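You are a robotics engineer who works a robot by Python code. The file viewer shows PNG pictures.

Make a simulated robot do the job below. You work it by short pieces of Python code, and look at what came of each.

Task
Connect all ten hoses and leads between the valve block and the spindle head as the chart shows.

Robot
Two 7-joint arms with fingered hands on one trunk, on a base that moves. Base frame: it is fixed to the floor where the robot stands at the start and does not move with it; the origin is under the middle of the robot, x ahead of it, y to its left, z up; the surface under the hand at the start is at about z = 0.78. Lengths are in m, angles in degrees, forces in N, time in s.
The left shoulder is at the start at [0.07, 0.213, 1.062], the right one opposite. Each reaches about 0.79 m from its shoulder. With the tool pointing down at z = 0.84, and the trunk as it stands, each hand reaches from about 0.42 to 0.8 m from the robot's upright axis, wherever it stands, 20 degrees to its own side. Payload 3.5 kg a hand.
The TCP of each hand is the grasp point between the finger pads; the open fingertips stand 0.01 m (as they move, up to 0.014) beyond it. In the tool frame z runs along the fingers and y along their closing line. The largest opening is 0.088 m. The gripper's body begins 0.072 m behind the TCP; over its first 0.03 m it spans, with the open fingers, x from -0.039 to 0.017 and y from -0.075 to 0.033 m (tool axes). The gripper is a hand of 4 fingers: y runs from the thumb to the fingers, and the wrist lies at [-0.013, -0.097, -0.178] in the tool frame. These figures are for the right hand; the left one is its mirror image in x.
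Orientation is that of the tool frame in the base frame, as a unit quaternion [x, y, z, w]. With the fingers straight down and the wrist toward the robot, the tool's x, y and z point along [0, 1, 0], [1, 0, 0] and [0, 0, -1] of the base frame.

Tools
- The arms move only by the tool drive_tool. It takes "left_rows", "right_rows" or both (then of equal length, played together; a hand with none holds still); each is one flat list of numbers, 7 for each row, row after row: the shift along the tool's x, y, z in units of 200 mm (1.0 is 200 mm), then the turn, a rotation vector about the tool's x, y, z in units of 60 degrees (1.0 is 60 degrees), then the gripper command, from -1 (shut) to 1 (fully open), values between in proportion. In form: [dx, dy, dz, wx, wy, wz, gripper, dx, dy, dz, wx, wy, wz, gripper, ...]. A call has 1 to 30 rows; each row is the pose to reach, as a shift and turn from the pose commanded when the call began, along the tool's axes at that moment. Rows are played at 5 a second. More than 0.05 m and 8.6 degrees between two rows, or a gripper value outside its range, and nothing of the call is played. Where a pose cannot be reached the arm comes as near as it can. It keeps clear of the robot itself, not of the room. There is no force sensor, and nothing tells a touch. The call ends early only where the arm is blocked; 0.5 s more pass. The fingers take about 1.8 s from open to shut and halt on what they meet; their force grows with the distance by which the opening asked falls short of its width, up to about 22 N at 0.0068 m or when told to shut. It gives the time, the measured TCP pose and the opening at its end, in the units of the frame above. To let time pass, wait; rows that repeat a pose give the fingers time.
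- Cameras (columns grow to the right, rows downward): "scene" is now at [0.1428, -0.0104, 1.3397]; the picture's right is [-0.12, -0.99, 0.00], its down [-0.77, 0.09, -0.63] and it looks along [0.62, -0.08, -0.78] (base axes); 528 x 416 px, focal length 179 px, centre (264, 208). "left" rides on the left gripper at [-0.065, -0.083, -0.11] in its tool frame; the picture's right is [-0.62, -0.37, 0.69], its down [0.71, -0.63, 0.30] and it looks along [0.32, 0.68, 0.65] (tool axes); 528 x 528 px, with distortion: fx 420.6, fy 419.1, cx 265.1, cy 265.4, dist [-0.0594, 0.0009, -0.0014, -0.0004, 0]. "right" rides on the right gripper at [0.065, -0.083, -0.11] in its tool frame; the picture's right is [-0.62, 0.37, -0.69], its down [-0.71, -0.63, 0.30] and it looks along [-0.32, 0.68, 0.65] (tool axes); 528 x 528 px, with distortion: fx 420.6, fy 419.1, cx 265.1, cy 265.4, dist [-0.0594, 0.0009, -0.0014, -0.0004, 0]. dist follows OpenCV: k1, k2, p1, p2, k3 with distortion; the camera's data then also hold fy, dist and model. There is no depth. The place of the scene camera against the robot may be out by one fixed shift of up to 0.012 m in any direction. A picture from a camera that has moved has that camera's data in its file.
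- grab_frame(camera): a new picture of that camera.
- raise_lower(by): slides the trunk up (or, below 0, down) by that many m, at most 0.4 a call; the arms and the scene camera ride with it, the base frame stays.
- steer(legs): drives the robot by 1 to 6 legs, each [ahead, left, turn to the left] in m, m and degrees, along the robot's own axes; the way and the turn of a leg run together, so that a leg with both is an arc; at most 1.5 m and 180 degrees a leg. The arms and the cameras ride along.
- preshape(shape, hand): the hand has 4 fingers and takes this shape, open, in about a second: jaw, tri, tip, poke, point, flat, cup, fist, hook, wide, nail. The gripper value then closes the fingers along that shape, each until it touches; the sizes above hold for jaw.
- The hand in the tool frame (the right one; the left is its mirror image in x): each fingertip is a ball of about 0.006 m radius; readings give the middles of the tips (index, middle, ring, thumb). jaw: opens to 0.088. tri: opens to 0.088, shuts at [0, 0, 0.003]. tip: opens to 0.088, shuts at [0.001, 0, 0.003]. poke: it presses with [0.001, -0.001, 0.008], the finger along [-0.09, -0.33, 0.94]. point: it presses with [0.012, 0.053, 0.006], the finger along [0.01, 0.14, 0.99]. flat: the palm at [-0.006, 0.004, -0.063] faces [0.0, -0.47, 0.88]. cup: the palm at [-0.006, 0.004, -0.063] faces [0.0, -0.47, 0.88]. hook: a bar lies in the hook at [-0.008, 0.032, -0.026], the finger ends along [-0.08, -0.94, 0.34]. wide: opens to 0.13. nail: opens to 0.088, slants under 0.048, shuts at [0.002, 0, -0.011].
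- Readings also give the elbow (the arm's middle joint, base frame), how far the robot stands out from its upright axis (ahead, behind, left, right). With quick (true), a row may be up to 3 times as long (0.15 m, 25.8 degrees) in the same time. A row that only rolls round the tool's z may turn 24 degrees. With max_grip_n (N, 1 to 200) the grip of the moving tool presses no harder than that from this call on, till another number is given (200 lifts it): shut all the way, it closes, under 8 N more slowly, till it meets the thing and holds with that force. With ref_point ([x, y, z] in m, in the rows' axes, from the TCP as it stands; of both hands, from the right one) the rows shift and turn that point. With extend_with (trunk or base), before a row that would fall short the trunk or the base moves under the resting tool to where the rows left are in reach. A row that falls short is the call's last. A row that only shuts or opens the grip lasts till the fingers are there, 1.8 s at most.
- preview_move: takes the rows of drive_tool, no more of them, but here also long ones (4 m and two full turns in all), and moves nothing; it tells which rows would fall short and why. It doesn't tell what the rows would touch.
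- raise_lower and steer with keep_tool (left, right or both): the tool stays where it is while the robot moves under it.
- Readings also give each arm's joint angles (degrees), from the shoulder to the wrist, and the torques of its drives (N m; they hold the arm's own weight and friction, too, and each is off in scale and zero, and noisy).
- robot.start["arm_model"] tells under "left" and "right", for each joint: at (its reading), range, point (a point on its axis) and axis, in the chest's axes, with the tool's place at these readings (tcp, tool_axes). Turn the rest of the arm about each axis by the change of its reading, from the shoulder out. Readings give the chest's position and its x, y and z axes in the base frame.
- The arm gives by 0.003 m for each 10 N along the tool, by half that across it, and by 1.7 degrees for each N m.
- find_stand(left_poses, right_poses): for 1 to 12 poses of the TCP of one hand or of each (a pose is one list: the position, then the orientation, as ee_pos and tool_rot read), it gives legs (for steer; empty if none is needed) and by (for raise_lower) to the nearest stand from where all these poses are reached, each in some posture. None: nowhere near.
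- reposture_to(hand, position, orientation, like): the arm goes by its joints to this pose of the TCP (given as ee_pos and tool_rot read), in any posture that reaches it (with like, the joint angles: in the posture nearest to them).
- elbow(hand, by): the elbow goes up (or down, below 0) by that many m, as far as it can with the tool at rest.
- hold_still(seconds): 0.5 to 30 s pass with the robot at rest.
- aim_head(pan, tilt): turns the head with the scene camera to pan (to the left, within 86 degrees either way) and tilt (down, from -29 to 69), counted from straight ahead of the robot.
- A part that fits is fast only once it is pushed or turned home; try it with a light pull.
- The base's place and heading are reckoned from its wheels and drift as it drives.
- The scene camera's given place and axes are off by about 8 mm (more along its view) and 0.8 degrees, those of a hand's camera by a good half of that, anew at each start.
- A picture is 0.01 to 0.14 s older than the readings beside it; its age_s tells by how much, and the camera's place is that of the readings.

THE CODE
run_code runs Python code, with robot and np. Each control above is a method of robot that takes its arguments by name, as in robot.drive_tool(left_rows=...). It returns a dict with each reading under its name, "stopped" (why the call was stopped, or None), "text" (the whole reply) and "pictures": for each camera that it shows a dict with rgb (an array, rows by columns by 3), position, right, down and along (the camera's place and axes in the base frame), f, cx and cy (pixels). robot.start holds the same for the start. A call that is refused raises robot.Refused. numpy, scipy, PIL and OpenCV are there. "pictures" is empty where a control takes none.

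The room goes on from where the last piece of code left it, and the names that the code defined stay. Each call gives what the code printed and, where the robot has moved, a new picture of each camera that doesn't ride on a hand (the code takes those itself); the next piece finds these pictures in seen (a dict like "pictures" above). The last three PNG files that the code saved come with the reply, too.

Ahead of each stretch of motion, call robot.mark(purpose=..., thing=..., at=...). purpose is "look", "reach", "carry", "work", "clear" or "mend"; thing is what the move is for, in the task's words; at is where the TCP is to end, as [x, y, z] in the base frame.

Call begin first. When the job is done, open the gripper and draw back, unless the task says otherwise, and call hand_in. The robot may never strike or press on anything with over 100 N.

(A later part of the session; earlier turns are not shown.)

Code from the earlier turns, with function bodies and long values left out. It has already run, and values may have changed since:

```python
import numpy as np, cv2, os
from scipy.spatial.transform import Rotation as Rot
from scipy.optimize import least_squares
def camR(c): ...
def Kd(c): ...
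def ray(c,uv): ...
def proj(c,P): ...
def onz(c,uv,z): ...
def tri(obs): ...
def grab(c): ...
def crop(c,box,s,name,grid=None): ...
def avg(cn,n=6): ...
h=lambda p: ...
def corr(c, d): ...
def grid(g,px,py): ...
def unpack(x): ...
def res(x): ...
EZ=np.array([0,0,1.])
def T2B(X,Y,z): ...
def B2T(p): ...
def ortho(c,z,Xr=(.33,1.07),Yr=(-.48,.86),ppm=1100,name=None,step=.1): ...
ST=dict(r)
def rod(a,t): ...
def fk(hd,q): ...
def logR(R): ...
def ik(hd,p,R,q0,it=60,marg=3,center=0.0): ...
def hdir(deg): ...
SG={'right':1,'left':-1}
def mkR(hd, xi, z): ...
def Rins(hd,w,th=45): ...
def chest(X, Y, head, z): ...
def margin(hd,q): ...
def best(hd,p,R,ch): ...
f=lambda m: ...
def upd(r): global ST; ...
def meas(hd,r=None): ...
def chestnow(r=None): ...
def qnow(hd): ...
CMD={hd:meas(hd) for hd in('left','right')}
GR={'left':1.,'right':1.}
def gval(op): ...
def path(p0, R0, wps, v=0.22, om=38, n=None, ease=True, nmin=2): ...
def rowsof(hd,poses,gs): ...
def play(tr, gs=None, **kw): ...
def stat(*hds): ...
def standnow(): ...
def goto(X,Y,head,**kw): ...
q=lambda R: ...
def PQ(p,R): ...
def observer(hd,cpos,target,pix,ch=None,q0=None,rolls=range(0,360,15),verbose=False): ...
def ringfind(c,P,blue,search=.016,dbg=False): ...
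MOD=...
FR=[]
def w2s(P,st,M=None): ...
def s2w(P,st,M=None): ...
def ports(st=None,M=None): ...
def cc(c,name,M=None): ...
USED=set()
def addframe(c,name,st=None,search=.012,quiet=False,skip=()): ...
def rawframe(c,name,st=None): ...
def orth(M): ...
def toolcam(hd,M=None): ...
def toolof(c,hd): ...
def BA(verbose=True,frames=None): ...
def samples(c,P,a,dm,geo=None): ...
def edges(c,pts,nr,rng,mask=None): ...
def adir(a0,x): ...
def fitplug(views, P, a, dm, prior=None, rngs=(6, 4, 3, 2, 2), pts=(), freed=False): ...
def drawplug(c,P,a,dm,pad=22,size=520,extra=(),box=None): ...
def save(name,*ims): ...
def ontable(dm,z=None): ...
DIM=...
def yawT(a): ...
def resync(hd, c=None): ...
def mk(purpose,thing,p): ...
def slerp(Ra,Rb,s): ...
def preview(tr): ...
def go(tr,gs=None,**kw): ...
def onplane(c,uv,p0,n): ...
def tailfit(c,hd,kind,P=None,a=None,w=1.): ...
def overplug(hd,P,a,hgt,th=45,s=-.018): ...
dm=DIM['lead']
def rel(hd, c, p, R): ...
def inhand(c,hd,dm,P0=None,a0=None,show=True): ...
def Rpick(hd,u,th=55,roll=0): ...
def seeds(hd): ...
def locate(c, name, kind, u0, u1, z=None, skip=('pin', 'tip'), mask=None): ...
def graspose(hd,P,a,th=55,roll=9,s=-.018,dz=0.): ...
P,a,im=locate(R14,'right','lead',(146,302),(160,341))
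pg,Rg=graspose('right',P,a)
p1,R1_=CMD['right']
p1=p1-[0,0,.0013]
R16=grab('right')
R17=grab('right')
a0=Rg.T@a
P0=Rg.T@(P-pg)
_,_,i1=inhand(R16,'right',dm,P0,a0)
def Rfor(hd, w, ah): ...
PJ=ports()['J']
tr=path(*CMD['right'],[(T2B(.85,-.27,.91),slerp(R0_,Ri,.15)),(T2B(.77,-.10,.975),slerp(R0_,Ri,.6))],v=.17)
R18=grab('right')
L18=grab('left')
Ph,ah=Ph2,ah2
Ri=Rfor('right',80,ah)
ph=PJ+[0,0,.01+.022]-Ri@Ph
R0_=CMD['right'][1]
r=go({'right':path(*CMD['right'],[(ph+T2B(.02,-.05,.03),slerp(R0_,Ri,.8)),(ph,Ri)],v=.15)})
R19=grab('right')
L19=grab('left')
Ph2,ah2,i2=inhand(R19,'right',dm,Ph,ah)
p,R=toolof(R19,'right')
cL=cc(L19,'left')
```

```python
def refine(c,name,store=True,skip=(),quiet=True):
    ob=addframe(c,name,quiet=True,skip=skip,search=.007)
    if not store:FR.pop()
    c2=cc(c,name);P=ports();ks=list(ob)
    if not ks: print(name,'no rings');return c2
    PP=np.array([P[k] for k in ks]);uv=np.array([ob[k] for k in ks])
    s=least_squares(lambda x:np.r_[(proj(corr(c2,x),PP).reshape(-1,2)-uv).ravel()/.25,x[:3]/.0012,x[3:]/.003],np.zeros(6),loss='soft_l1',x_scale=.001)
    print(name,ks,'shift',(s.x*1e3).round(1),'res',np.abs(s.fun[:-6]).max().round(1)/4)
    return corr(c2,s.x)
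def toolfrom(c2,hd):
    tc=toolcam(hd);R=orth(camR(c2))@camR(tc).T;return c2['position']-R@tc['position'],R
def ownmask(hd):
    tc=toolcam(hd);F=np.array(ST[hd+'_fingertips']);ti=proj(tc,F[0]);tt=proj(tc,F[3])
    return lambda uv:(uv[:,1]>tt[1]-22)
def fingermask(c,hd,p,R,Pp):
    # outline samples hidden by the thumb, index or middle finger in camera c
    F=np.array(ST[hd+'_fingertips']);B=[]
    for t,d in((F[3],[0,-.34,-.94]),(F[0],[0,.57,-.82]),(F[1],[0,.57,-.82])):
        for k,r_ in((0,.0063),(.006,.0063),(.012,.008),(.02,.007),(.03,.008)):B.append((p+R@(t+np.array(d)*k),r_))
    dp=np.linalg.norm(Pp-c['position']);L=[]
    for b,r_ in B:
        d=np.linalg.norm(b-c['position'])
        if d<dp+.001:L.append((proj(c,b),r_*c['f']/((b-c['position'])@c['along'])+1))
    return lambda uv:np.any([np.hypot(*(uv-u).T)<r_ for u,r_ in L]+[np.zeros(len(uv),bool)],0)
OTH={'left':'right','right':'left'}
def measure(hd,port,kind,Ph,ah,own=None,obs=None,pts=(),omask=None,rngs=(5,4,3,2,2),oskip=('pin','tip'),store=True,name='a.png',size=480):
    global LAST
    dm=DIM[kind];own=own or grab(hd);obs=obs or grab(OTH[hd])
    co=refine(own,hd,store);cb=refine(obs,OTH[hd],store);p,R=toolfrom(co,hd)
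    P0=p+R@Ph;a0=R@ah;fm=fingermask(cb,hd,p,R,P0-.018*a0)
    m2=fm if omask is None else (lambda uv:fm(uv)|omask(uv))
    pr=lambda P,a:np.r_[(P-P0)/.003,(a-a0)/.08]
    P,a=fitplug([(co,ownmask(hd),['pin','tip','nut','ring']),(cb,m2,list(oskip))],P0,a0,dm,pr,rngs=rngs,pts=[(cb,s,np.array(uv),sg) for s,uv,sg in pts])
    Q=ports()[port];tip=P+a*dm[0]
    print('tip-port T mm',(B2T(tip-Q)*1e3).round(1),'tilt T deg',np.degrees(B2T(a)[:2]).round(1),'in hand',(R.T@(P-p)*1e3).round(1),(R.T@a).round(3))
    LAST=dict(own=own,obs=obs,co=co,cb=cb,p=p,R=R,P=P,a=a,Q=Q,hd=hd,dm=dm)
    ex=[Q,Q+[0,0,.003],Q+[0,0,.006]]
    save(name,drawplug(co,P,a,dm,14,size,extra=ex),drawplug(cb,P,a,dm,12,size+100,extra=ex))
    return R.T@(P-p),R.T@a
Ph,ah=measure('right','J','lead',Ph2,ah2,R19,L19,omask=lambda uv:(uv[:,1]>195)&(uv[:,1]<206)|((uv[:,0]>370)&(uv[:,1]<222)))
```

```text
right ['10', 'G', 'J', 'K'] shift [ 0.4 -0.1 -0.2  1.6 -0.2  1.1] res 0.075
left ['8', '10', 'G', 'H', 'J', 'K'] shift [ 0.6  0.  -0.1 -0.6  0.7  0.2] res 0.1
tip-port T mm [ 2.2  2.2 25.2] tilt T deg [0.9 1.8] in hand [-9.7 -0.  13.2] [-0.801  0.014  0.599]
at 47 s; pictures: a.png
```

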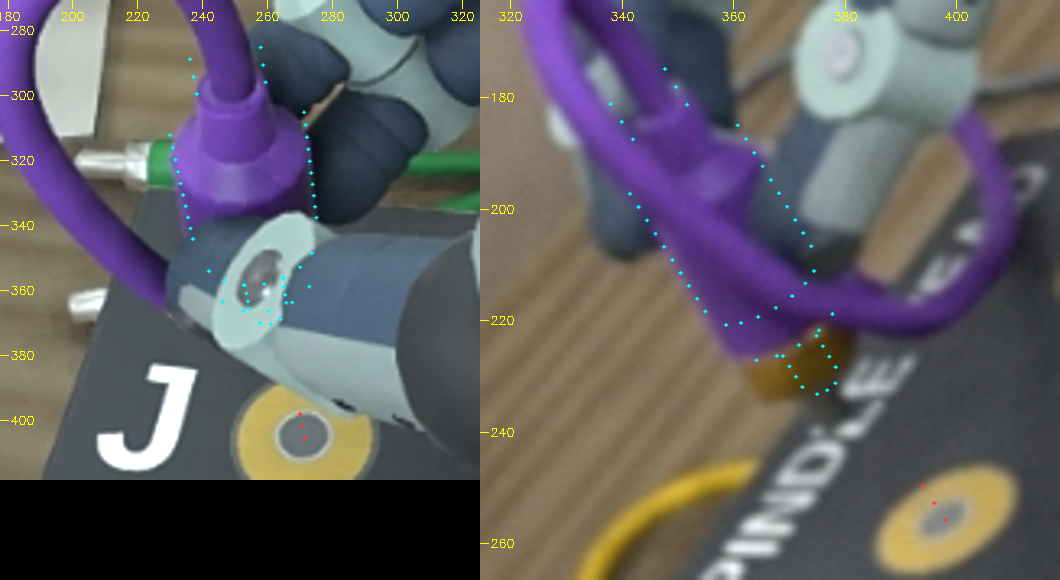

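```python
def samples(c,P,a,dm,geo=None):
    Lp,rp_,Ln,Lb,rb,Lc,Lr,rr=dm
    v=P-.015*a-c['position'];v/=np.linalg.norm(v);n=np.cross(a,v);n/=np.linalg.norm(n);m=np.cross(a,n)
    if m@v>0:m=-m
    front=(a@v<0) if geo is None else geo
    out=[]
    def side(s0,s1,r,k,t):
        s=np.linspace(s0,s1,k)[:,None]
        for sg in(1,-1):out.append((P+a*s+sg*n*r,np.tile(sg*n,(k,1)),[t]*k))
    def arc(s,r,sgn,phs,t,d):
        ph=np.radians(np.array(phs,float))[:,None];e=sgn*m*np.cos(ph)+n*np.sin(ph);tg=-sgn*m*np.sin(ph)+n*np.cos(ph)
        nn=np.cross(tg,v);nn/=np.linalg.norm(nn,axis=1)[:,None];out.append((P+a*s+e*r,nn*np.sign(nn@a)[:,None]*d,[t]*len(ph)))
    side(-Ln-Lb+.001,-Ln-.001,rb,11,'body')
    side(-Ln-Lb-Lc-Lr+.0005,-Ln-Lb-Lc-.003,rr,3,'relief')
    side(Lp*.5,Lp*.85,rp_,3,'pin')
    arc(Lp-.0004,rp_*.85,-1 if front else 1,[-40,0,40],'tip',1)
    arc(-Ln,rb,1,np.linspace(-55,55,7),'ring',1)
    if not front:
        arc(0,rb*.95,1,np.linspace(-55,55,6),'nut',1);arc(-Ln-Lb,rb,-1,[-72,-62,-52,-43,43,52,62,72],'rear',-1)
    else: arc(-Ln-Lb,rb,1,[-75,-62,-50,50,62,75],'rear',-1)
    return np.vstack([o[0] for o in out]),np.vstack([o[1] for o in out]),np.array(sum([o[2] for o in out],[])),front
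COL={'purple':(88,50,135),'brown':(105,62,45),'black':(40,42,42),'grey':(105,110,115),'blue':(35,65,150),'red':(150,35,35),'yellow':(175,155,35),'green':(35,115,60),'white':(195,200,200),'orange':(190,95,35)}
CUR='purple'
def cdist(px,ref):
    px=np.maximum(px,0)+6;ref=np.array(ref,float)+6
    neutral=np.ptp(ref)<25
    return np.linalg.norm(px/px.sum(-1,keepdims=True)-ref/ref.sum(),axis=-1)+(.09 if neutral else .02)*np.abs(np.log(px.sum(-1)/ref.sum()))
def edges(c,pts,nr,rng,mask=None,tags=None):
    uv=proj(c,pts);d=proj(c,pts+nr*1e-3)-uv;d/=np.linalg.norm(d,axis=1)[:,None]
    ts=np.arange(-rng-1.5,rng+1.51,.25);tg=np.c_[-d[:,1],d[:,0]];im=c['rgb'].astype(np.float32);pf=0
    for o in(-1,0,1):
        X=uv[:,None]+ts[None,:,None]*d[:,None]+o*tg[:,None];pf=pf+cv2.remap(im,X[...,0].astype(np.float32),X[...,1].astype(np.float32),cv2.INTER_CUBIC)/3
    sq=np.sqrt(np.maximum(pf,0)+4)*16
    dv=sq[:,9:-3]-sq[:,3:-9];mu=dv.mean(2,keepdims=True);g=np.sqrt(((dv-mu)**2).sum(2)*5+2*mu[...,0]**2);tt=ts[6:-6]
    cd=cdist(pf,COL[CUR]);di,do=cd[:,:-12],cd[:,12:]
    own=np.isin(tags,['body','relief','ring','rear'])[:,None]
    neutral=np.ptp(COL[CUR])<25
    gate=np.where(own,np.clip((do-di)/(.015 if neutral else .04),0,1),np.clip((di-.05)/.04,0,1) if not neutral else 1.)
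    g=g*gate
    k=(g*np.exp(-.5*(tt/(rng*1.1))**2)).argmax(1);i=np.arange(len(k));gm=g[i,k]
    ok=(gm>7)&(k>0)&(k<len(tt)-1)&(uv>2).all(1)&(uv<np.array(im.shape[1::-1])-3).all(1)
    if mask is not None: ok&=~mask(uv)
    return uv+tt[k][:,None]*d,d,ok,np.minimum(gm/22,1)
def fitplug(views,P,a,dm,prior=None,rngs=(6,4,3,2,2),pts=(),freed=False):
    global FITINFO
    P=np.array(P,float);a=np.array(a,float)/np.linalg.norm(a);dm0=dm.copy()
    for rng in rngs:
        E=[]
        for c,mask,skip in views:
            p_,n_,tg,fr=samples(c,P,a,dm);e,d,ok,w=edges(c,p_,n_,rng,mask,tg);ok&=~np.isin(tg,skip);E.append((c,e,d,ok,w,fr))
        def res(x):
            P2=P+x[:3];a2=adir(a,x[3:5]*30);d2=dm+x[5:] if freed else dm;r=[]
            for c,e,d,ok,w,fr in E:
                z=(((proj(c,samples(c,P2,a2,d2,fr)[0])-e)*d).sum(1))[ok]/(.25*max(rng,2.4));r.append(w[ok]*np.sign(z)*np.sqrt(2*np.log1p(z*z/2)))
            for c,s,uv,sg in pts:r.append((proj(c,P2+a2*s)-uv)/sg)
            if prior:r.append(prior(P2,a2))
            if freed:r.append((d2-dm0)/.002)
            return np.concatenate(r)
        s=least_squares(res,np.zeros(13 if freed else 5),x_scale=.001,max_nfev=20)
        P=P+s.x[:3];a=adir(a,s.x[3:5]*30)
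        if freed:dm=dm+s.x[5:]
    FITINFO=[int(e[3].sum()) for e in E]
    return (P,a,dm) if freed else (P,a)
Ph,ah=measure('right','J','lead',Ph2,ah2,R19,L19,store=False,rngs=(7,5,4,3,2,2));print(FITINFO)
```

```text
right ['10', 'G', 'J', 'K'] shift [ 0.4 -0.1 -0.2  1.6 -0.2  1.1] res 0.075
left ['8', '10', 'G', 'H', 'J', 'K'] shift [ 0.6  0.  -0.1 -0.6  0.7  0.2] res 0.1
tip-port T mm [ 3.3  3.4 19.9] tilt T deg [3.2 3.5] in hand [-13.5   0.5  17.1] [-0.778  0.048  0.627]
[26, 35]
at 47 s; pictures: a.png
```

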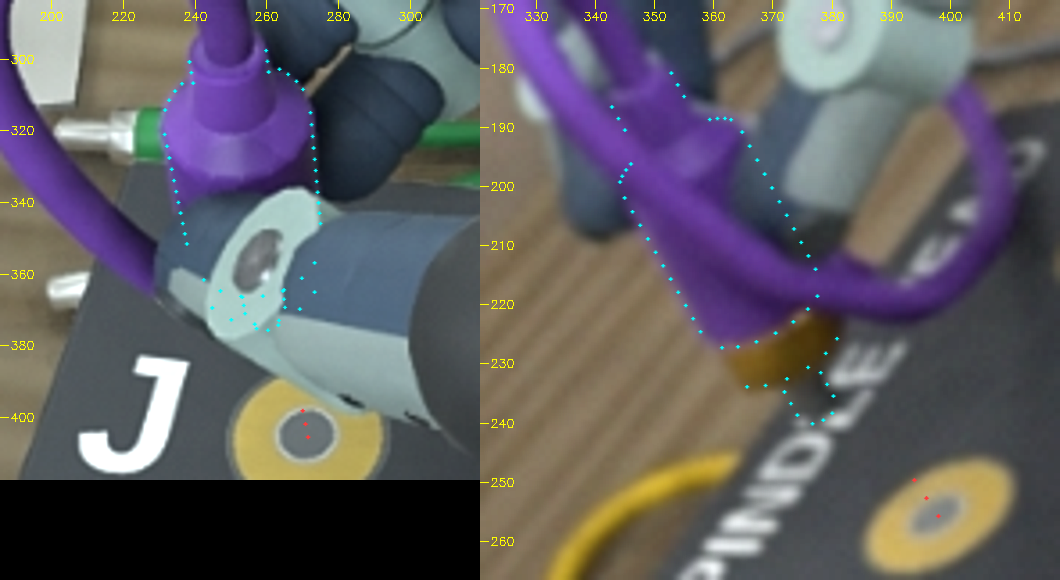

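```python
Lav=avg('left',5)
def enh(c,box,s,gam=.55,grid=5):
    im=(255*(c['rgb']/255.)**gam);lo,hi=np.percentile(im[box[1]:box[3],box[0]:box[2]],[1,97]);im=np.clip((im-lo)/(hi-lo)*255,0,255).astype(np.uint8)
    return crop(im,box,s,None,grid)
save('a.png',enh(Lav,(350,205,400,255),14))
```

```text
at 47 s; pictures: a.png
```

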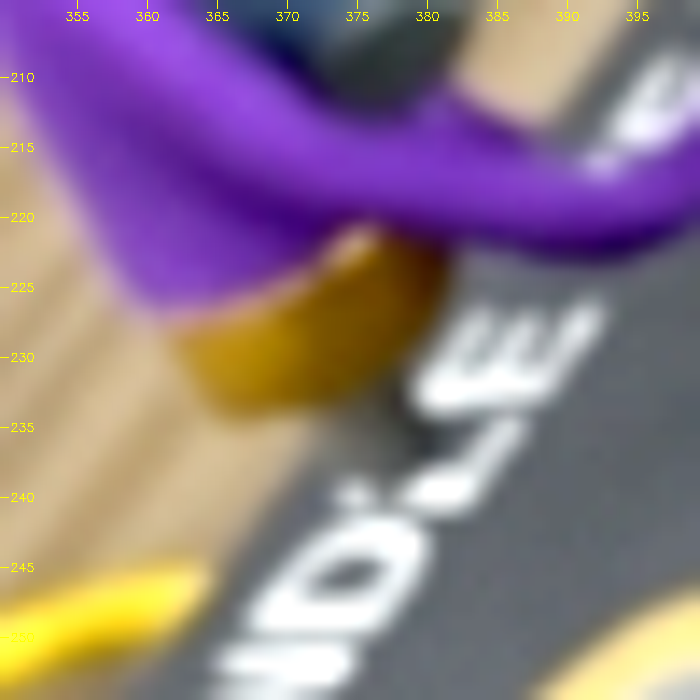

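```python
def aim(gap,lat=(0,0),upright=1.):
    # commanded pose that puts the pin's tip 'gap' over the port, from the last measurement
    L=LAST;hd=L['hd'];ax=np.cross(L['a'],-EZ);dR=rod(ax/max(np.linalg.norm(ax),1e-9),upright*np.arcsin(np.linalg.norm(ax)))
    tip=L['P']+L['a']*L['dm'][0];p=L['Q']+T2B(lat[0],lat[1],gap)+dR@(L['p']-tip)
    return L['cmd'][0]+(p-L['p']),dR@L['cmd'][1]
_measure=measure
def measure(hd,*a,**k):
    o=_measure(hd,*a,**k);LAST['cmd']=CMD[hd];print(FITINFO);return o
LAST['cmd']=CMD['right']
p1,R1_=aim(.003)
mk('carry','purple lead to port J',p1)
r=play({'right':path(*CMD['right'],[(p1,R1_)],n=4)});print(r['right_joint torques'],r['right_opening'])
Ph,ah=measure('right','J','lead',Ph,ah,oskip=(),rngs=(4,3,2,2))
```

```text
[10.25, 0.5, 2.21, -3.4, 0.03, 0.65, -0.1] 0.0111
right ['G', 'H'] shift [-1.  -0.5 -0.   0.2 -1.3 -0.6] res 0.05
left ['10', 'G', 'H', 'J', 'K'] shift [ 0.6  0.1 -0.1 -0.6  0.2  0. ] res 0.125
tip-port T mm [ 0.  -1.2  2.5] tilt T deg [-0.4 -0.4] in hand [-13.6   0.2  16.8] [-0.781  0.048  0.622]
[26, 45]
at 49 s; pictures: scene, a.png
```

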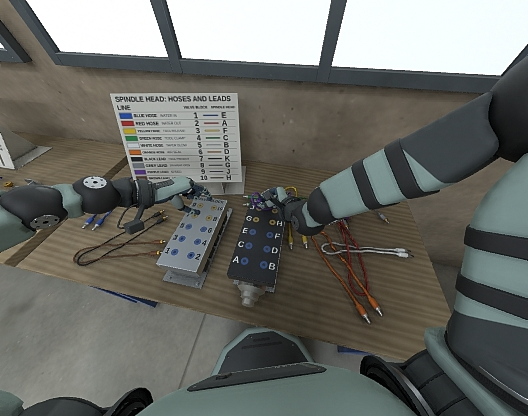

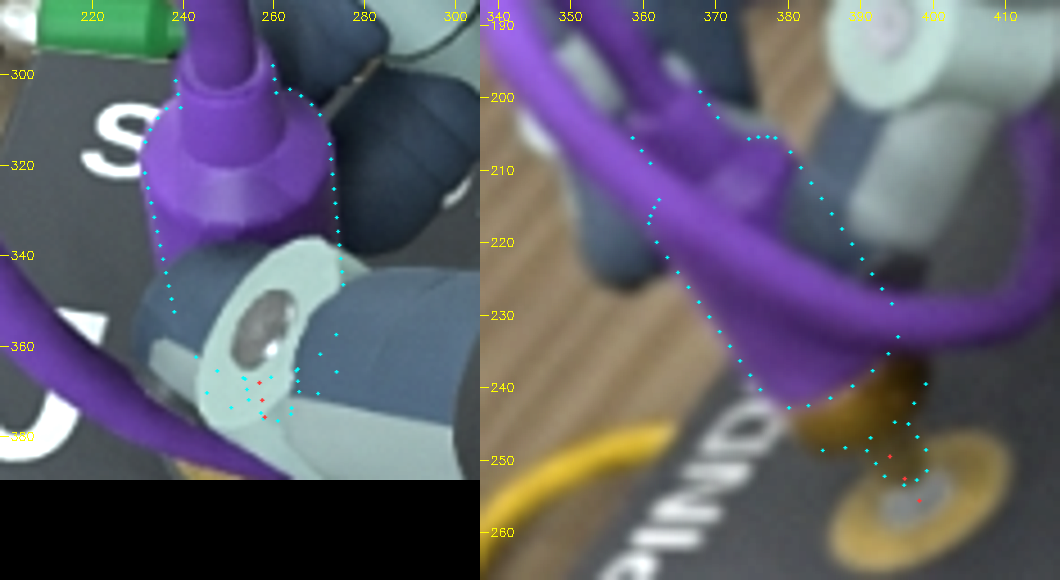

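```python
def force(hd,t0,r=None):
    r=r or ST;q=np.radians(r[hd+'_joint angles']);pp,RR,P,A=fk(hd,q);J=np.cross(A,pp-P)
    w=1/np.array([.6,.6,.4,.3,.1,.1,.1]);dt=np.array(r[hd+'_joint torques'])-t0
    return B2T(chestnow(r)[1]@np.linalg.lstsq(J*w[:,None],-dt*w,rcond=None)[0]).round(1)
t0=np.array(ST['right_joint torques'])
p1,R1_=aim(.002,upright=0);p2,_=aim(-.006,upright=0)
mk('work','purple lead into port J',p2)
r=play({'right':[(p1,R1_)]+path(p1,R1_,[(p2,R1_)],n=3)});print('F',force('right',t0),r['right_joint torques'],r['right_opening'],r['right_fingertips'])
Ph,ah=measure('right','J','lead',Ph,ah,rngs=(5,4,3,2,2))
```

```text
F [ 0.6 -1.1  5.2] [7.51, -0.3, 1.33, -1.83, -0.03, -0.15, -0.29] 0.0103 [[0.008, 0.0092, 0.0031], [-0.0077, 0.0093, 0.0034], [-0.0205, -0.0035, -0.0547], [-0.0001, -0.0121, 0.0023]]
right ['G', 'H'] shift [-1.  -0.3 -1.1 -0.2 -1.  -0.1] res 0.05
left ['10', 'G', 'H', 'J', 'K'] shift [ 0.8  0.  -0.2 -0.4  0.   0.1] res 0.175
tip-port T mm [-0.  -0.2 -2.4] tilt T deg [-1.7 -0.3] in hand [-12.7  -0.1  16.6] [-0.787  0.021  0.617]
[26, 34]
at 50 s; pictures: scene, a.png
```

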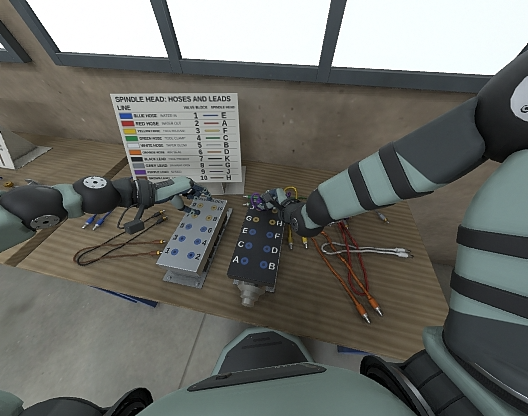

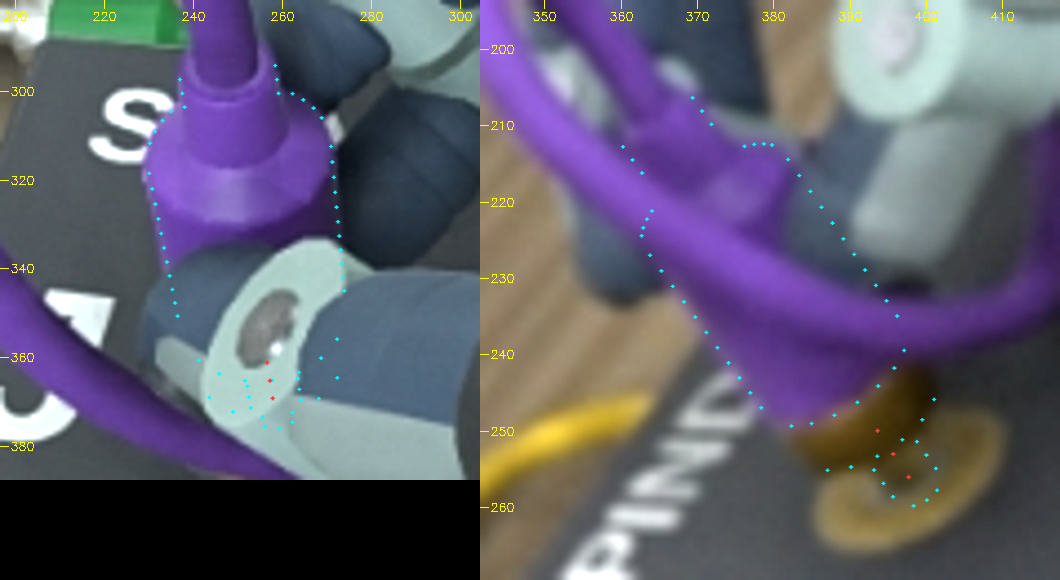

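```python
p1,R1_=CMD['right']
r=play({'right':path(p1,R1_,[(p1-[0,0,.004],R1_)],n=2)});print('F',force('right',t0),r['right_joint torques'],r['right_opening'],r['right_fingertips'])
Ph,ah=measure('right','J','lead',Ph,ah,rngs=(5,4,3,2,2),store=False)
```

```text
F [ 1.5 -1.3  8. ] [6.14, -0.7, 1.14, -0.77, -0.02, -0.71, -0.41] 0.0095 [[0.0074, 0.01, 0.0028], [-0.0077, 0.0093, 0.0034], [-0.0205, -0.0035, -0.0547], [-0.0001, -0.0121, 0.0023]]
right ['G', 'H'] shift [-0.2 -1.5 -0.2  0.7 -0.2  0.1] res 0.025
left ['10', 'G', 'H', 'J', 'K'] shift [ 0.7  0.1 -0.1 -0.5  0.3  0.1] res 0.2
tip-port T mm [ 0.3 -0.1 -3.8] tilt T deg [-2.1 -0.7] in hand [-12.4   0.   16.4] [-0.792  0.014  0.61 ]
[26, 36]
at 51 s; pictures: scene, a.png
```

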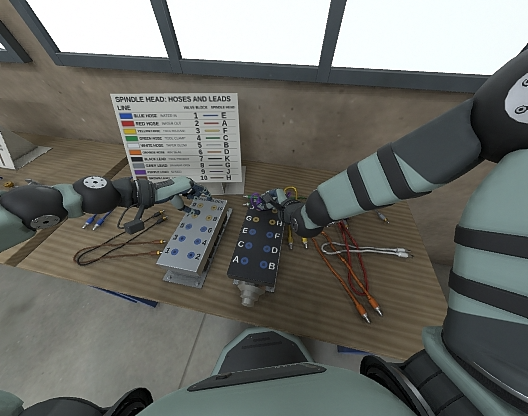

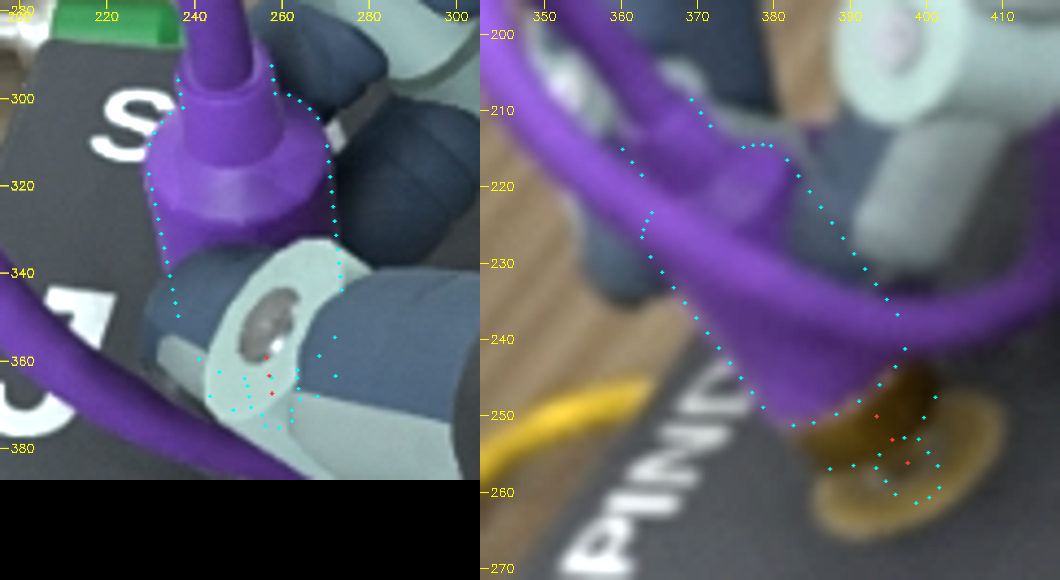

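```python
p1,R1_=aim(-.0038-.007,lat=(0,0))
r=play({'right':path(*CMD['right'],[(p1,R1_)],n=4)},max_grip_n=18);print('F',force('right',t0),r['right_joint torques'],r['right_opening'],r['right_fingertips'])
Ph,ah=measure('right','J','lead',Ph,ah,rngs=(7,5,4,3,2,2),store=False);print(B2T(LAST['p']-CMD['right'][0])*1e3)
```

```text
F [ 0.7 -1.4  8.2] [6.34, -0.88, 1.57, -1.16, 0.14, -0.71, -0.4] 0.0078 [[0.01, 0.0085, 0.0033], [-0.0066, 0.0098, 0.0031], [-0.0205, -0.0035, -0.0547], [0.0011, -0.0108, 0.0017]]
right ['G', 'H'] shift [-0.2 -1.6  0.3  1.   0.   0.4] res 0.025
left ['10', 'G', 'H', 'J'] shift [ 0.7  0.1 -0.1 -0.4 -0.2  0.1] res 0.225
tip-port T mm [ 0.5 -0.3 -8.9] tilt T deg [ 1.  -1.1] in hand [-11.2   0.3  16.3] [-0.8    0.036  0.599]
[25, 36]
[ 1.1599 -1.3091  5.7131]
at 52 s; pictures: scene, a.png
```

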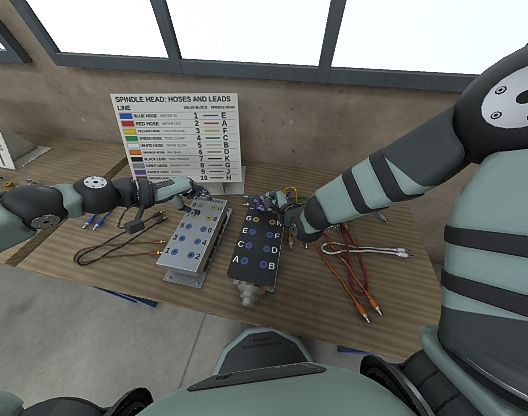

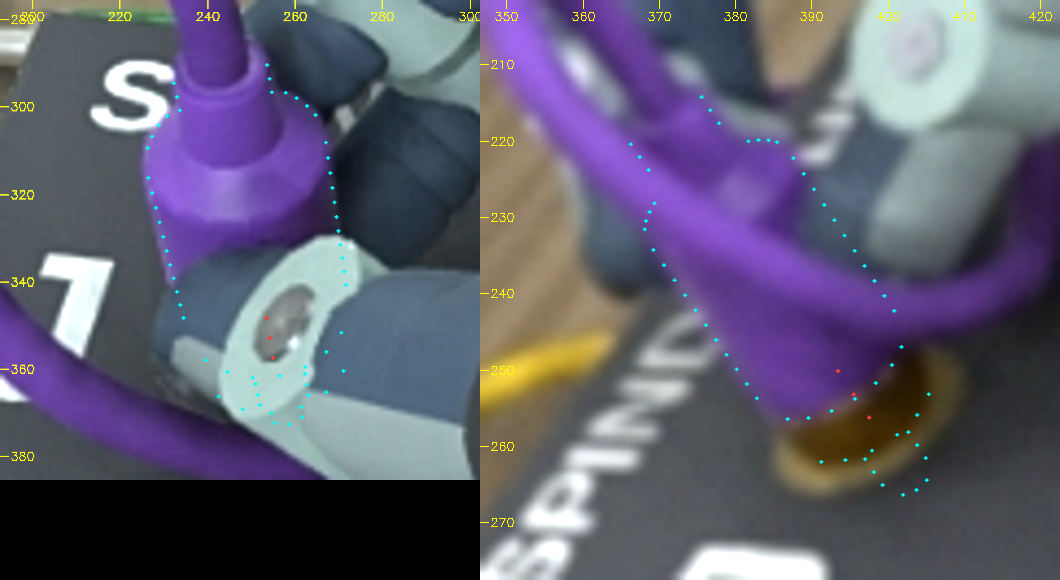

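```python
p1,R1_=aim(-.0089-.005)
r=play({'right':path(*CMD['right'],[(p1,R1_)],n=3)});print('F',force('right',t0),r['right_joint torques'],r['right_opening'],r['right_fingertips'])
Ph,ah=measure('right','J','lead',Ph,ah,rngs=(5,4,3,2,2),store=False);print(B2T(LAST['p']-CMD['right'][0])*1e3)
```

```text
F [ 0.4 -2.5 16.6] [2.98, -1.43, -0.11, 0.71, 0.55, -2.13, -0.67] 0.0078 [[0.01, 0.0085, 0.0033], [-0.0066, 0.0098, 0.0031], [-0.0205, -0.0035, -0.0547], [0.0011, -0.0108, 0.0017]]
right ['G', 'H'] shift [ 0.6 -0.6 -0.4  0.2  0.4 -0.5] res 0.025
left ['10', 'G', 'H'] shift [ 0.3 -0.8 -0.2  0.9  0.5  1.2] res 0.1
tip-port T mm [ 0.4 -0.1 -9.4] tilt T deg [-0.1 -0.4] in hand [-10.7   0.2  15.6] [-0.812  0.032  0.583]
[25, 37]
[ 1.6145 -1.3182  9.2865]
at 53 s; pictures: scene, a.png
```

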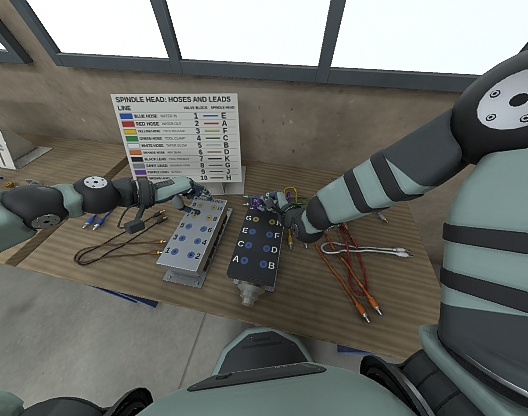

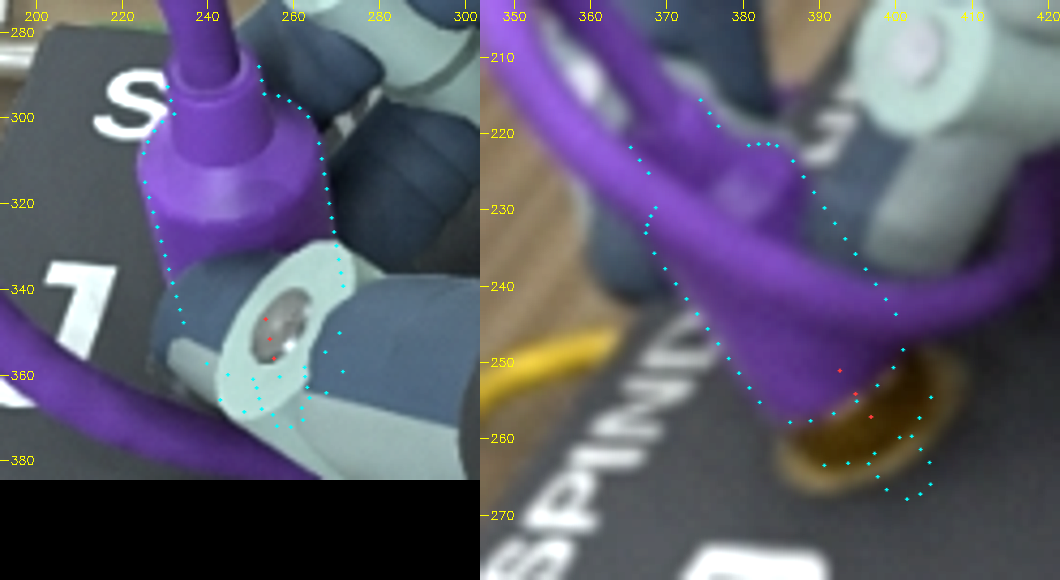

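```python
p1,R1_=CMD['right'];Rfree=LAST['R']@np.eye(3)
# the unloaded command: where the tool really is
pz,Rz=LAST['p'].copy(),LAST['R'].copy()
print(np.degrees(Rot.from_matrix(Rz@R1_.T).as_rotvec()))
mk('work','purple lead in port J, light pull',pz+[0,0,.007])
r=play({'right':path(p1,R1_,[(np.r_[p1[:2],pz[2]+.0075],slerp(R1_,Rz,1.))],n=4)});print('F',force('right',t0),r['right_joint torques'],r['right_opening'],r['right_fingertips'])
Ph,ah=measure('right','J','lead',Ph,ah,rngs=(5,4,3,2,2),store=False);print(B2T(LAST['p']-CMD['right'][0])*1e3)
```

```text
[ 0.5197 -0.791  -0.5321]
F [ 1.5 -0.6 -7.1] [12.76, 0.85, 3.58, -4.73, -0.72, 1.8, -0.01] 0.0073 [[0.0064, 0.0079, 0.0032], [-0.0063, 0.0076, 0.0023], [-0.0205, -0.0035, -0.0547], [-0.0021, -0.0081, 0.0003]]
right ['G', 'H'] shift [ 0.3 -0.2  0.3  0.3  0.4  0.1] res 0.025
left ['10', 'G', 'H', 'J'] shift [ 0.1  0.2 -0.2 -0.2 -0.3  0.3] res 0.225
tip-port T mm [ 0.5  0.5 -3.9] tilt T deg [ 2.9 -3.3] in hand [-10.8   0.4  16.5] [-0.831  0.095  0.548]
[16, 35]
[ 0.9133 -0.7555 -1.4174]
at 54 s; pictures: scene, a.png
```

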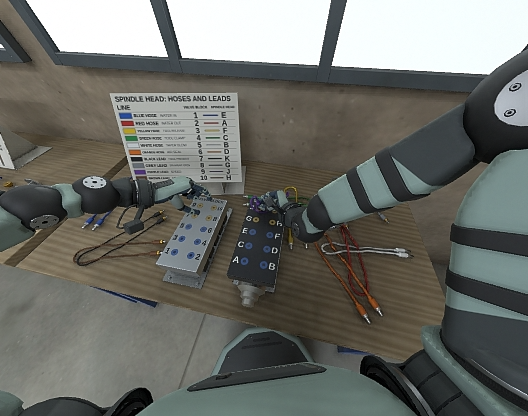

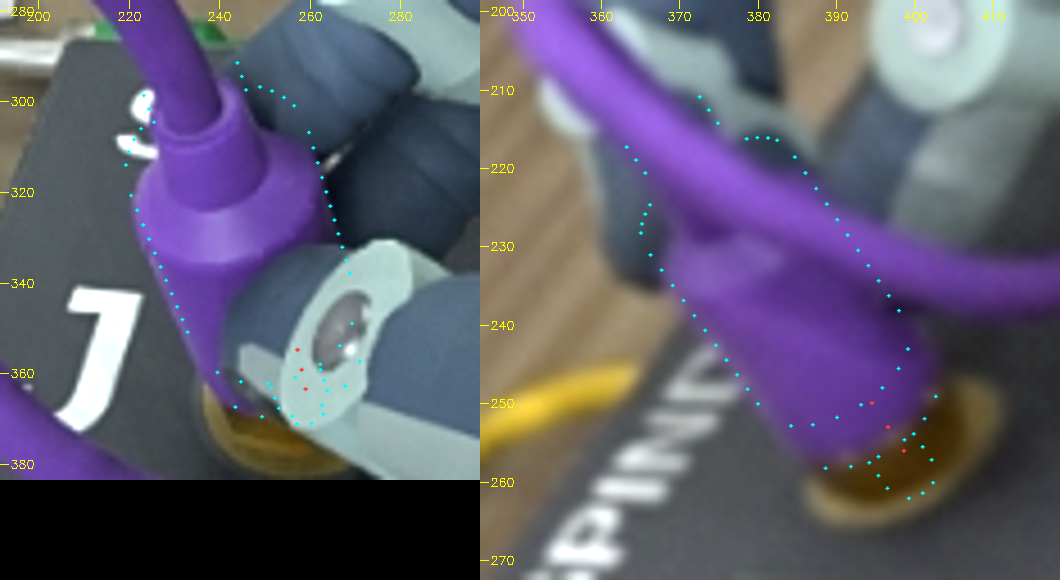

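```python
USED.add('J');BA()
p1,R1_=CMD['right']
Lp_=LAST['obs'];save('b.png',crop(Lp_,(420,60,528,210),5,None,10))
pt=T2B(.70,-.03,1.0);Rt=slerp(R1_,Rpick('right',-80,55,9),.4)
mk('clear','purple lead',pt)
tr=[(p1,R1_)]*2+path(p1,R1_,[(p1+T2B(0,-.012,.03),R1_),(pt,Rt)],v=.15)
r=go({'right':tr},{'right':[gval(.026)]});stat('right')
L20=grab('left');R20=grab('right');S20=grab('scene')
save('a.png',crop(L20,(264,30,528,294),3,None,20),crop(R20,(0,0,528,528),1.5,None,50))
```

```text
cost 22.5 333 L [-0.9 -1.9  6.   2.7 -4.3  2.1] R [-4.7  3.9  0.7 -8.2 -1.8 -0.2] sdR [0.6 0.5 0.8 2.5 2.7 2.2]
z 0.8595 0.8958 0.7812 sd [1.1 0.9 1.9] pitch 0.04408 0.05013 so [-0.5  0.3  0.1  0.   0.1  0.9]
right T [ 0.6983 -0.0314  1.0013] err mm [-1.7 -1.4  1.3] deg 0.43 open 0.0269 q [170.0, 15.3, 14.9, 129.7, 22.1, 5.4, 25.4] elb [ 0.4  -0.23  1.34]
at 57 s; pictures: scene, b.png, a.png
```

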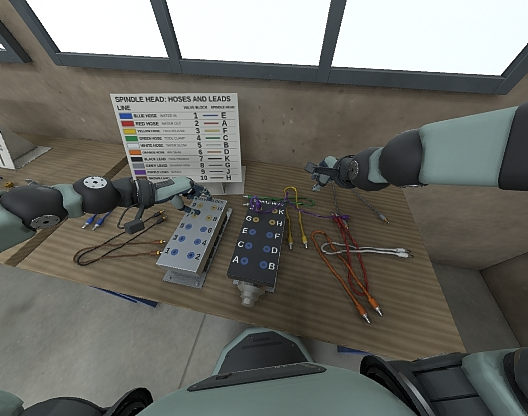

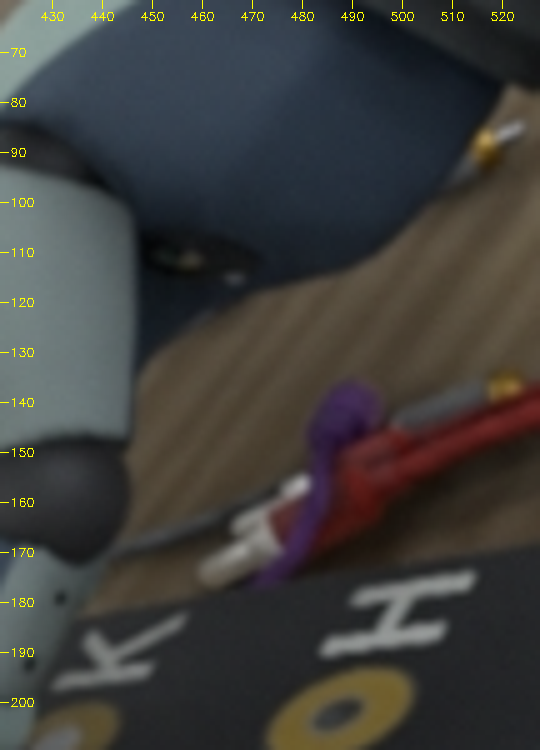

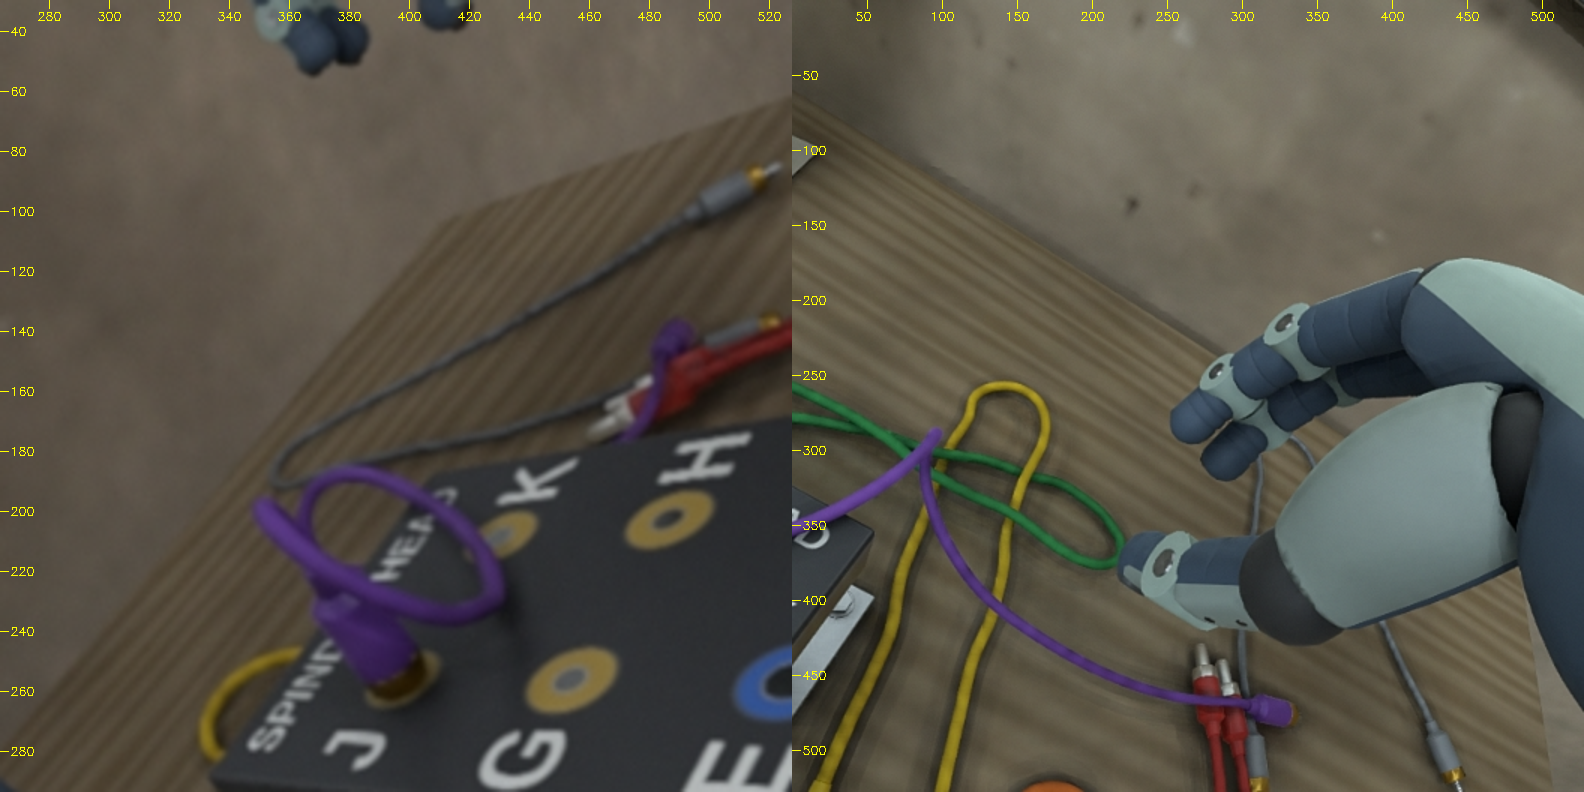

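```python
cR=cc(R20,'right');cL=refine(L20,'left')
A,e=tri([(cR,(312,472)),(cL,(487,144.5))]);B,e2=tri([(cR,(329,475)),(cL,(489,141))]);print(B2T(A),e,B2T(B),e2)
a=(B-A)/np.linalg.norm(B-A);dm=DIM['lead']
P,a=fitplug([(cR,None,['pin','tip']),(cL,None,['pin','tip','nut','ring'])],(A+B)/2+a*.0165,a,dm,None,rngs=(5,4,3,2));print(B2T(P),B2T(a),yawT(a),FITINFO)
save('a.png',drawplug(cR,P,a,dm,45,800),drawplug(cL,P,a,dm,25,500))
```

```text
left ['10', 'G', 'H', 'K'] shift [-0.5  0.2  0.1  0.2  0.6  0.4] res 0.4
[ 0.7637 -0.177   0.7975] [np.float64(0.0012719239055440426), np.float64(0.001271923905544058)] [ 0.7731 -0.1994  0.7892] [np.float64(0.0009011245697891517), np.float64(0.0009011245697891154)]
[ 0.7747 -0.1991  0.7861] [ 0.3587 -0.8236 -0.4393] -66.46552438073097 [48, 35]
at 57 s; pictures: a.png
```

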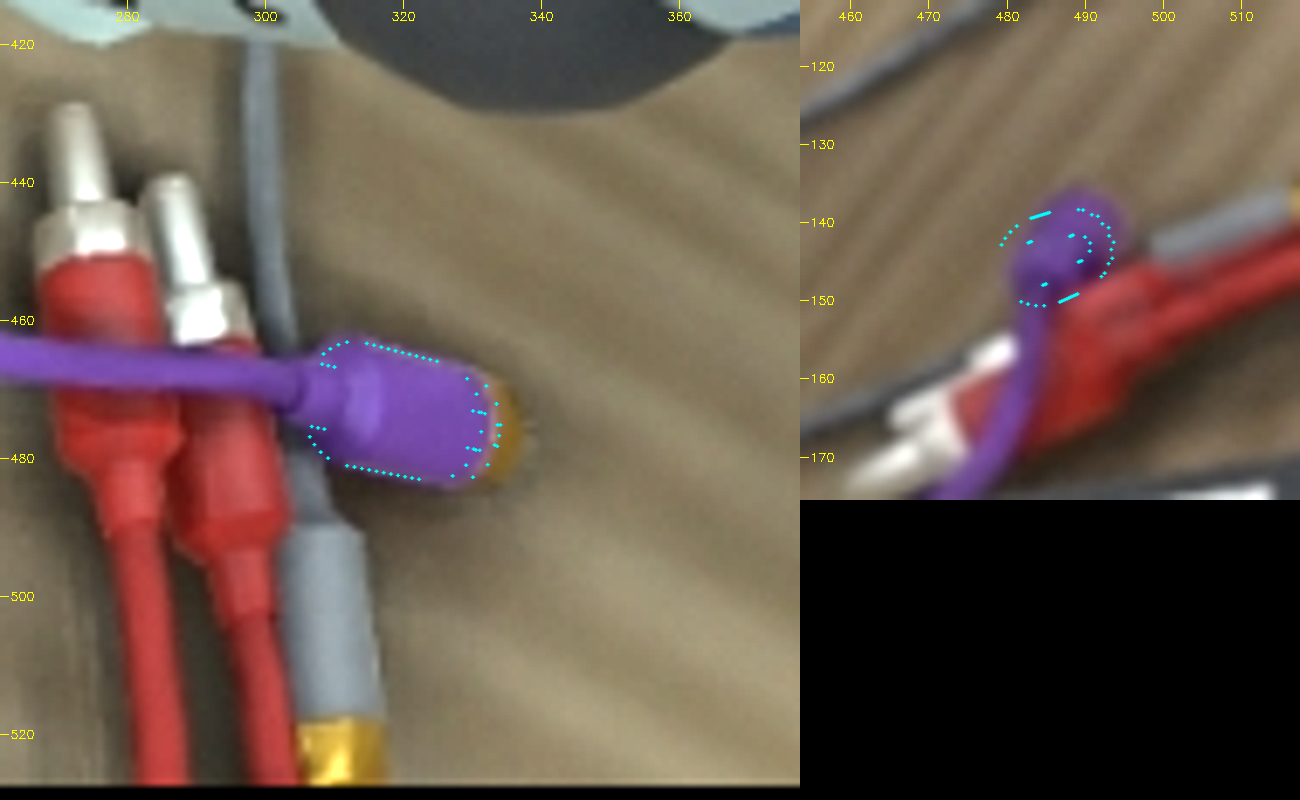

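```python
def graspose(hd,P,a,th=55,roll=9,s=-.018,dz=0.,z=None):
    sg=SG[hd];e=-EZ+a*a[2];e/=np.linalg.norm(e);t=np.radians(th)
    R=rod(a,np.radians(roll)*sg)@mkR(hd,-a*np.sin(t)+e*np.cos(t),a*np.cos(t)+e*np.sin(t))
    G=np.array([.0004*sg,-.0005,.0031]);p=P+s*a-R@G
    low=min((p+R@np.array(x))[2] for x in([.0068*sg,.011,.003],[0,-.018,.002],[-.007*sg,.018,.003]))-.0055
    p[2]+=max(0,(z or MOD['zt'])-low)+dz;return p,R
a=T2B(.36,-.89,-.27);a/=np.linalg.norm(a);P=T2B(.776,-.203,.7885)
pg,Rg=graspose('right',P,a);p1=pg+[0,0,.04]
mk('reach','purple lead, second plug',p1)
R0_=CMD['right'][1]
r=go({'right':path(*CMD['right'],[(p1+T2B(-.01,.03,.05),slerp(R0_,Rg,.8)),(p1,Rg)],v=.18)},{'right':[gval(.024)]});stat('right')
R21=grab('right');cR2=cc(R21,'right');L21=grab('left');cL=refine(L21,'left')
P,a=fitplug([(cR2,None,['pin','tip']),(cR,None,['pin','tip'])],P,a,dm,None,rngs=(12,8,5,4,3,2));print(B2T(P),B2T(a),yawT(a),FITINFO)
save('a.png',drawplug(cR2,P,a,dm,70,800),drawplug(cR,P,a,dm,25,400))
```

```text
right T [ 0.7681 -0.1864  0.8354] err mm [-1.2 -0.1 -1.1] deg 0.22 open 0.0248 q [141.9, 21.8, -5.3, 121.5, 10.4, 32.6, -29.9] elb [ 0.52 -0.23  1.26]
left ['10', 'G', 'H', 'K'] shift [-0.4  0.1 -0.  -0.1  0.3  0.5] res 0.4
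[ 0.775  -0.2028  0.7863] [ 0.2869 -0.9269 -0.2418] -72.80101855135506 [48, 46]
at 60 s; pictures: scene, a.png
```

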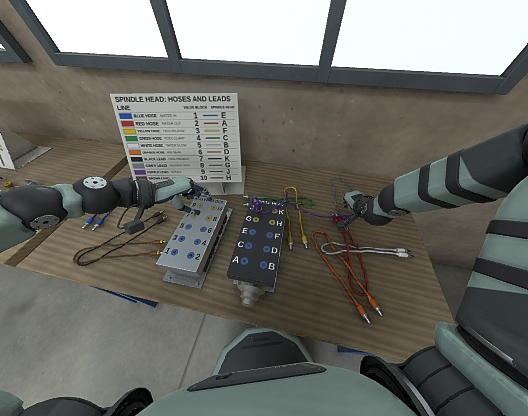

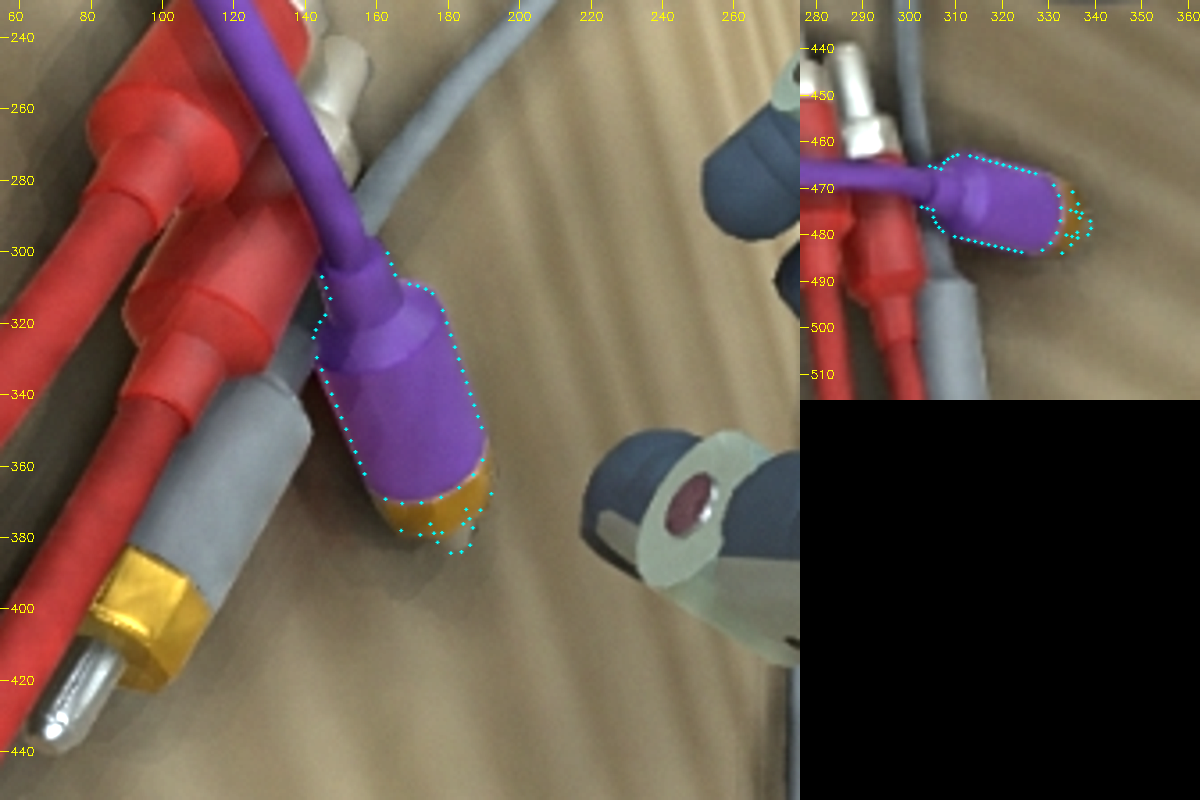

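```python
pg,Rg=graspose('right',P,a,s=-.017)
g0=onz(cR2,(129,349),.788);g1=onz(cR2,(100,391),.788);print(B2T(g0),B2T(g1))
th=pg+Rg@np.array([0,-.0175,.0025]);t=np.clip((th-g0)@(g1-g0)/np.linalg.norm(g1-g0)**2,0,1);print('thumb',B2T(th),np.linalg.norm(th-g0-t*(g1-g0)),'index',B2T(pg+Rg@np.array([.007,.018,.003])))
def descend(hd,c,pg,Rg,op=.024):
    # readings are noisy: the plug was placed through this picture's camera pose, so move by the difference
    p1,R1_=rel(hd,c,pg,Rg)
    return play({hd:path(*CMD[hd],[(p1+[0,0,.012],R1_),(p1,R1_)],v=.06)},{hd:[gval(op)]})
def check(hd,Pw,aw,pg,Rg,dm,size=480):
    c=grab(hd);tc=toolcam(hd);tc['rgb']=c['rgb'];P0=Rg.T@(Pw-pg);a0=Rg.T@aw
    P_,a_=fitplug([(tc,ownmask(hd),['pin','tip'])],P0,a0,dm,lambda P,a:np.r_[(P-P0)/.002,(a-a0)/.04],rngs=(8,5,3,2))
    d=Rg@((P_-.018*a_)-(P0-.018*a0));print('plug off plan T mm',(B2T(d)*1e3).round(1),FITINFO)
    return P_,a_,d,drawplug(tc,P_,a_,dm,30,size)
mk('reach','purple lead, second plug',pg)
r=descend('right',R21,pg,Rg,.023);print(r['right_fingertips'])
Ph,ah,d,im=check('right',P,a,pg,Rg,dm,600);save('a.png',im)
```

```text
[ 0.7516 -0.1811  0.788 ] [ 0.7328 -0.1864  0.788 ]
thumb [ 0.7538 -0.1915  0.7885] 0.010709568054620176 index [ 0.7865 -0.1762  0.791 ]
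[[0.0067, 0.0166, 0.003], [-0.0077, 0.0184, 0.0026], [-0.0215, -0.0058, -0.0463], [-0.0017, -0.0172, 0.0018]]
plug off plan T mm [-1.7  0.8  0.3] [26]
at 62 s; pictures: scene, a.png
```

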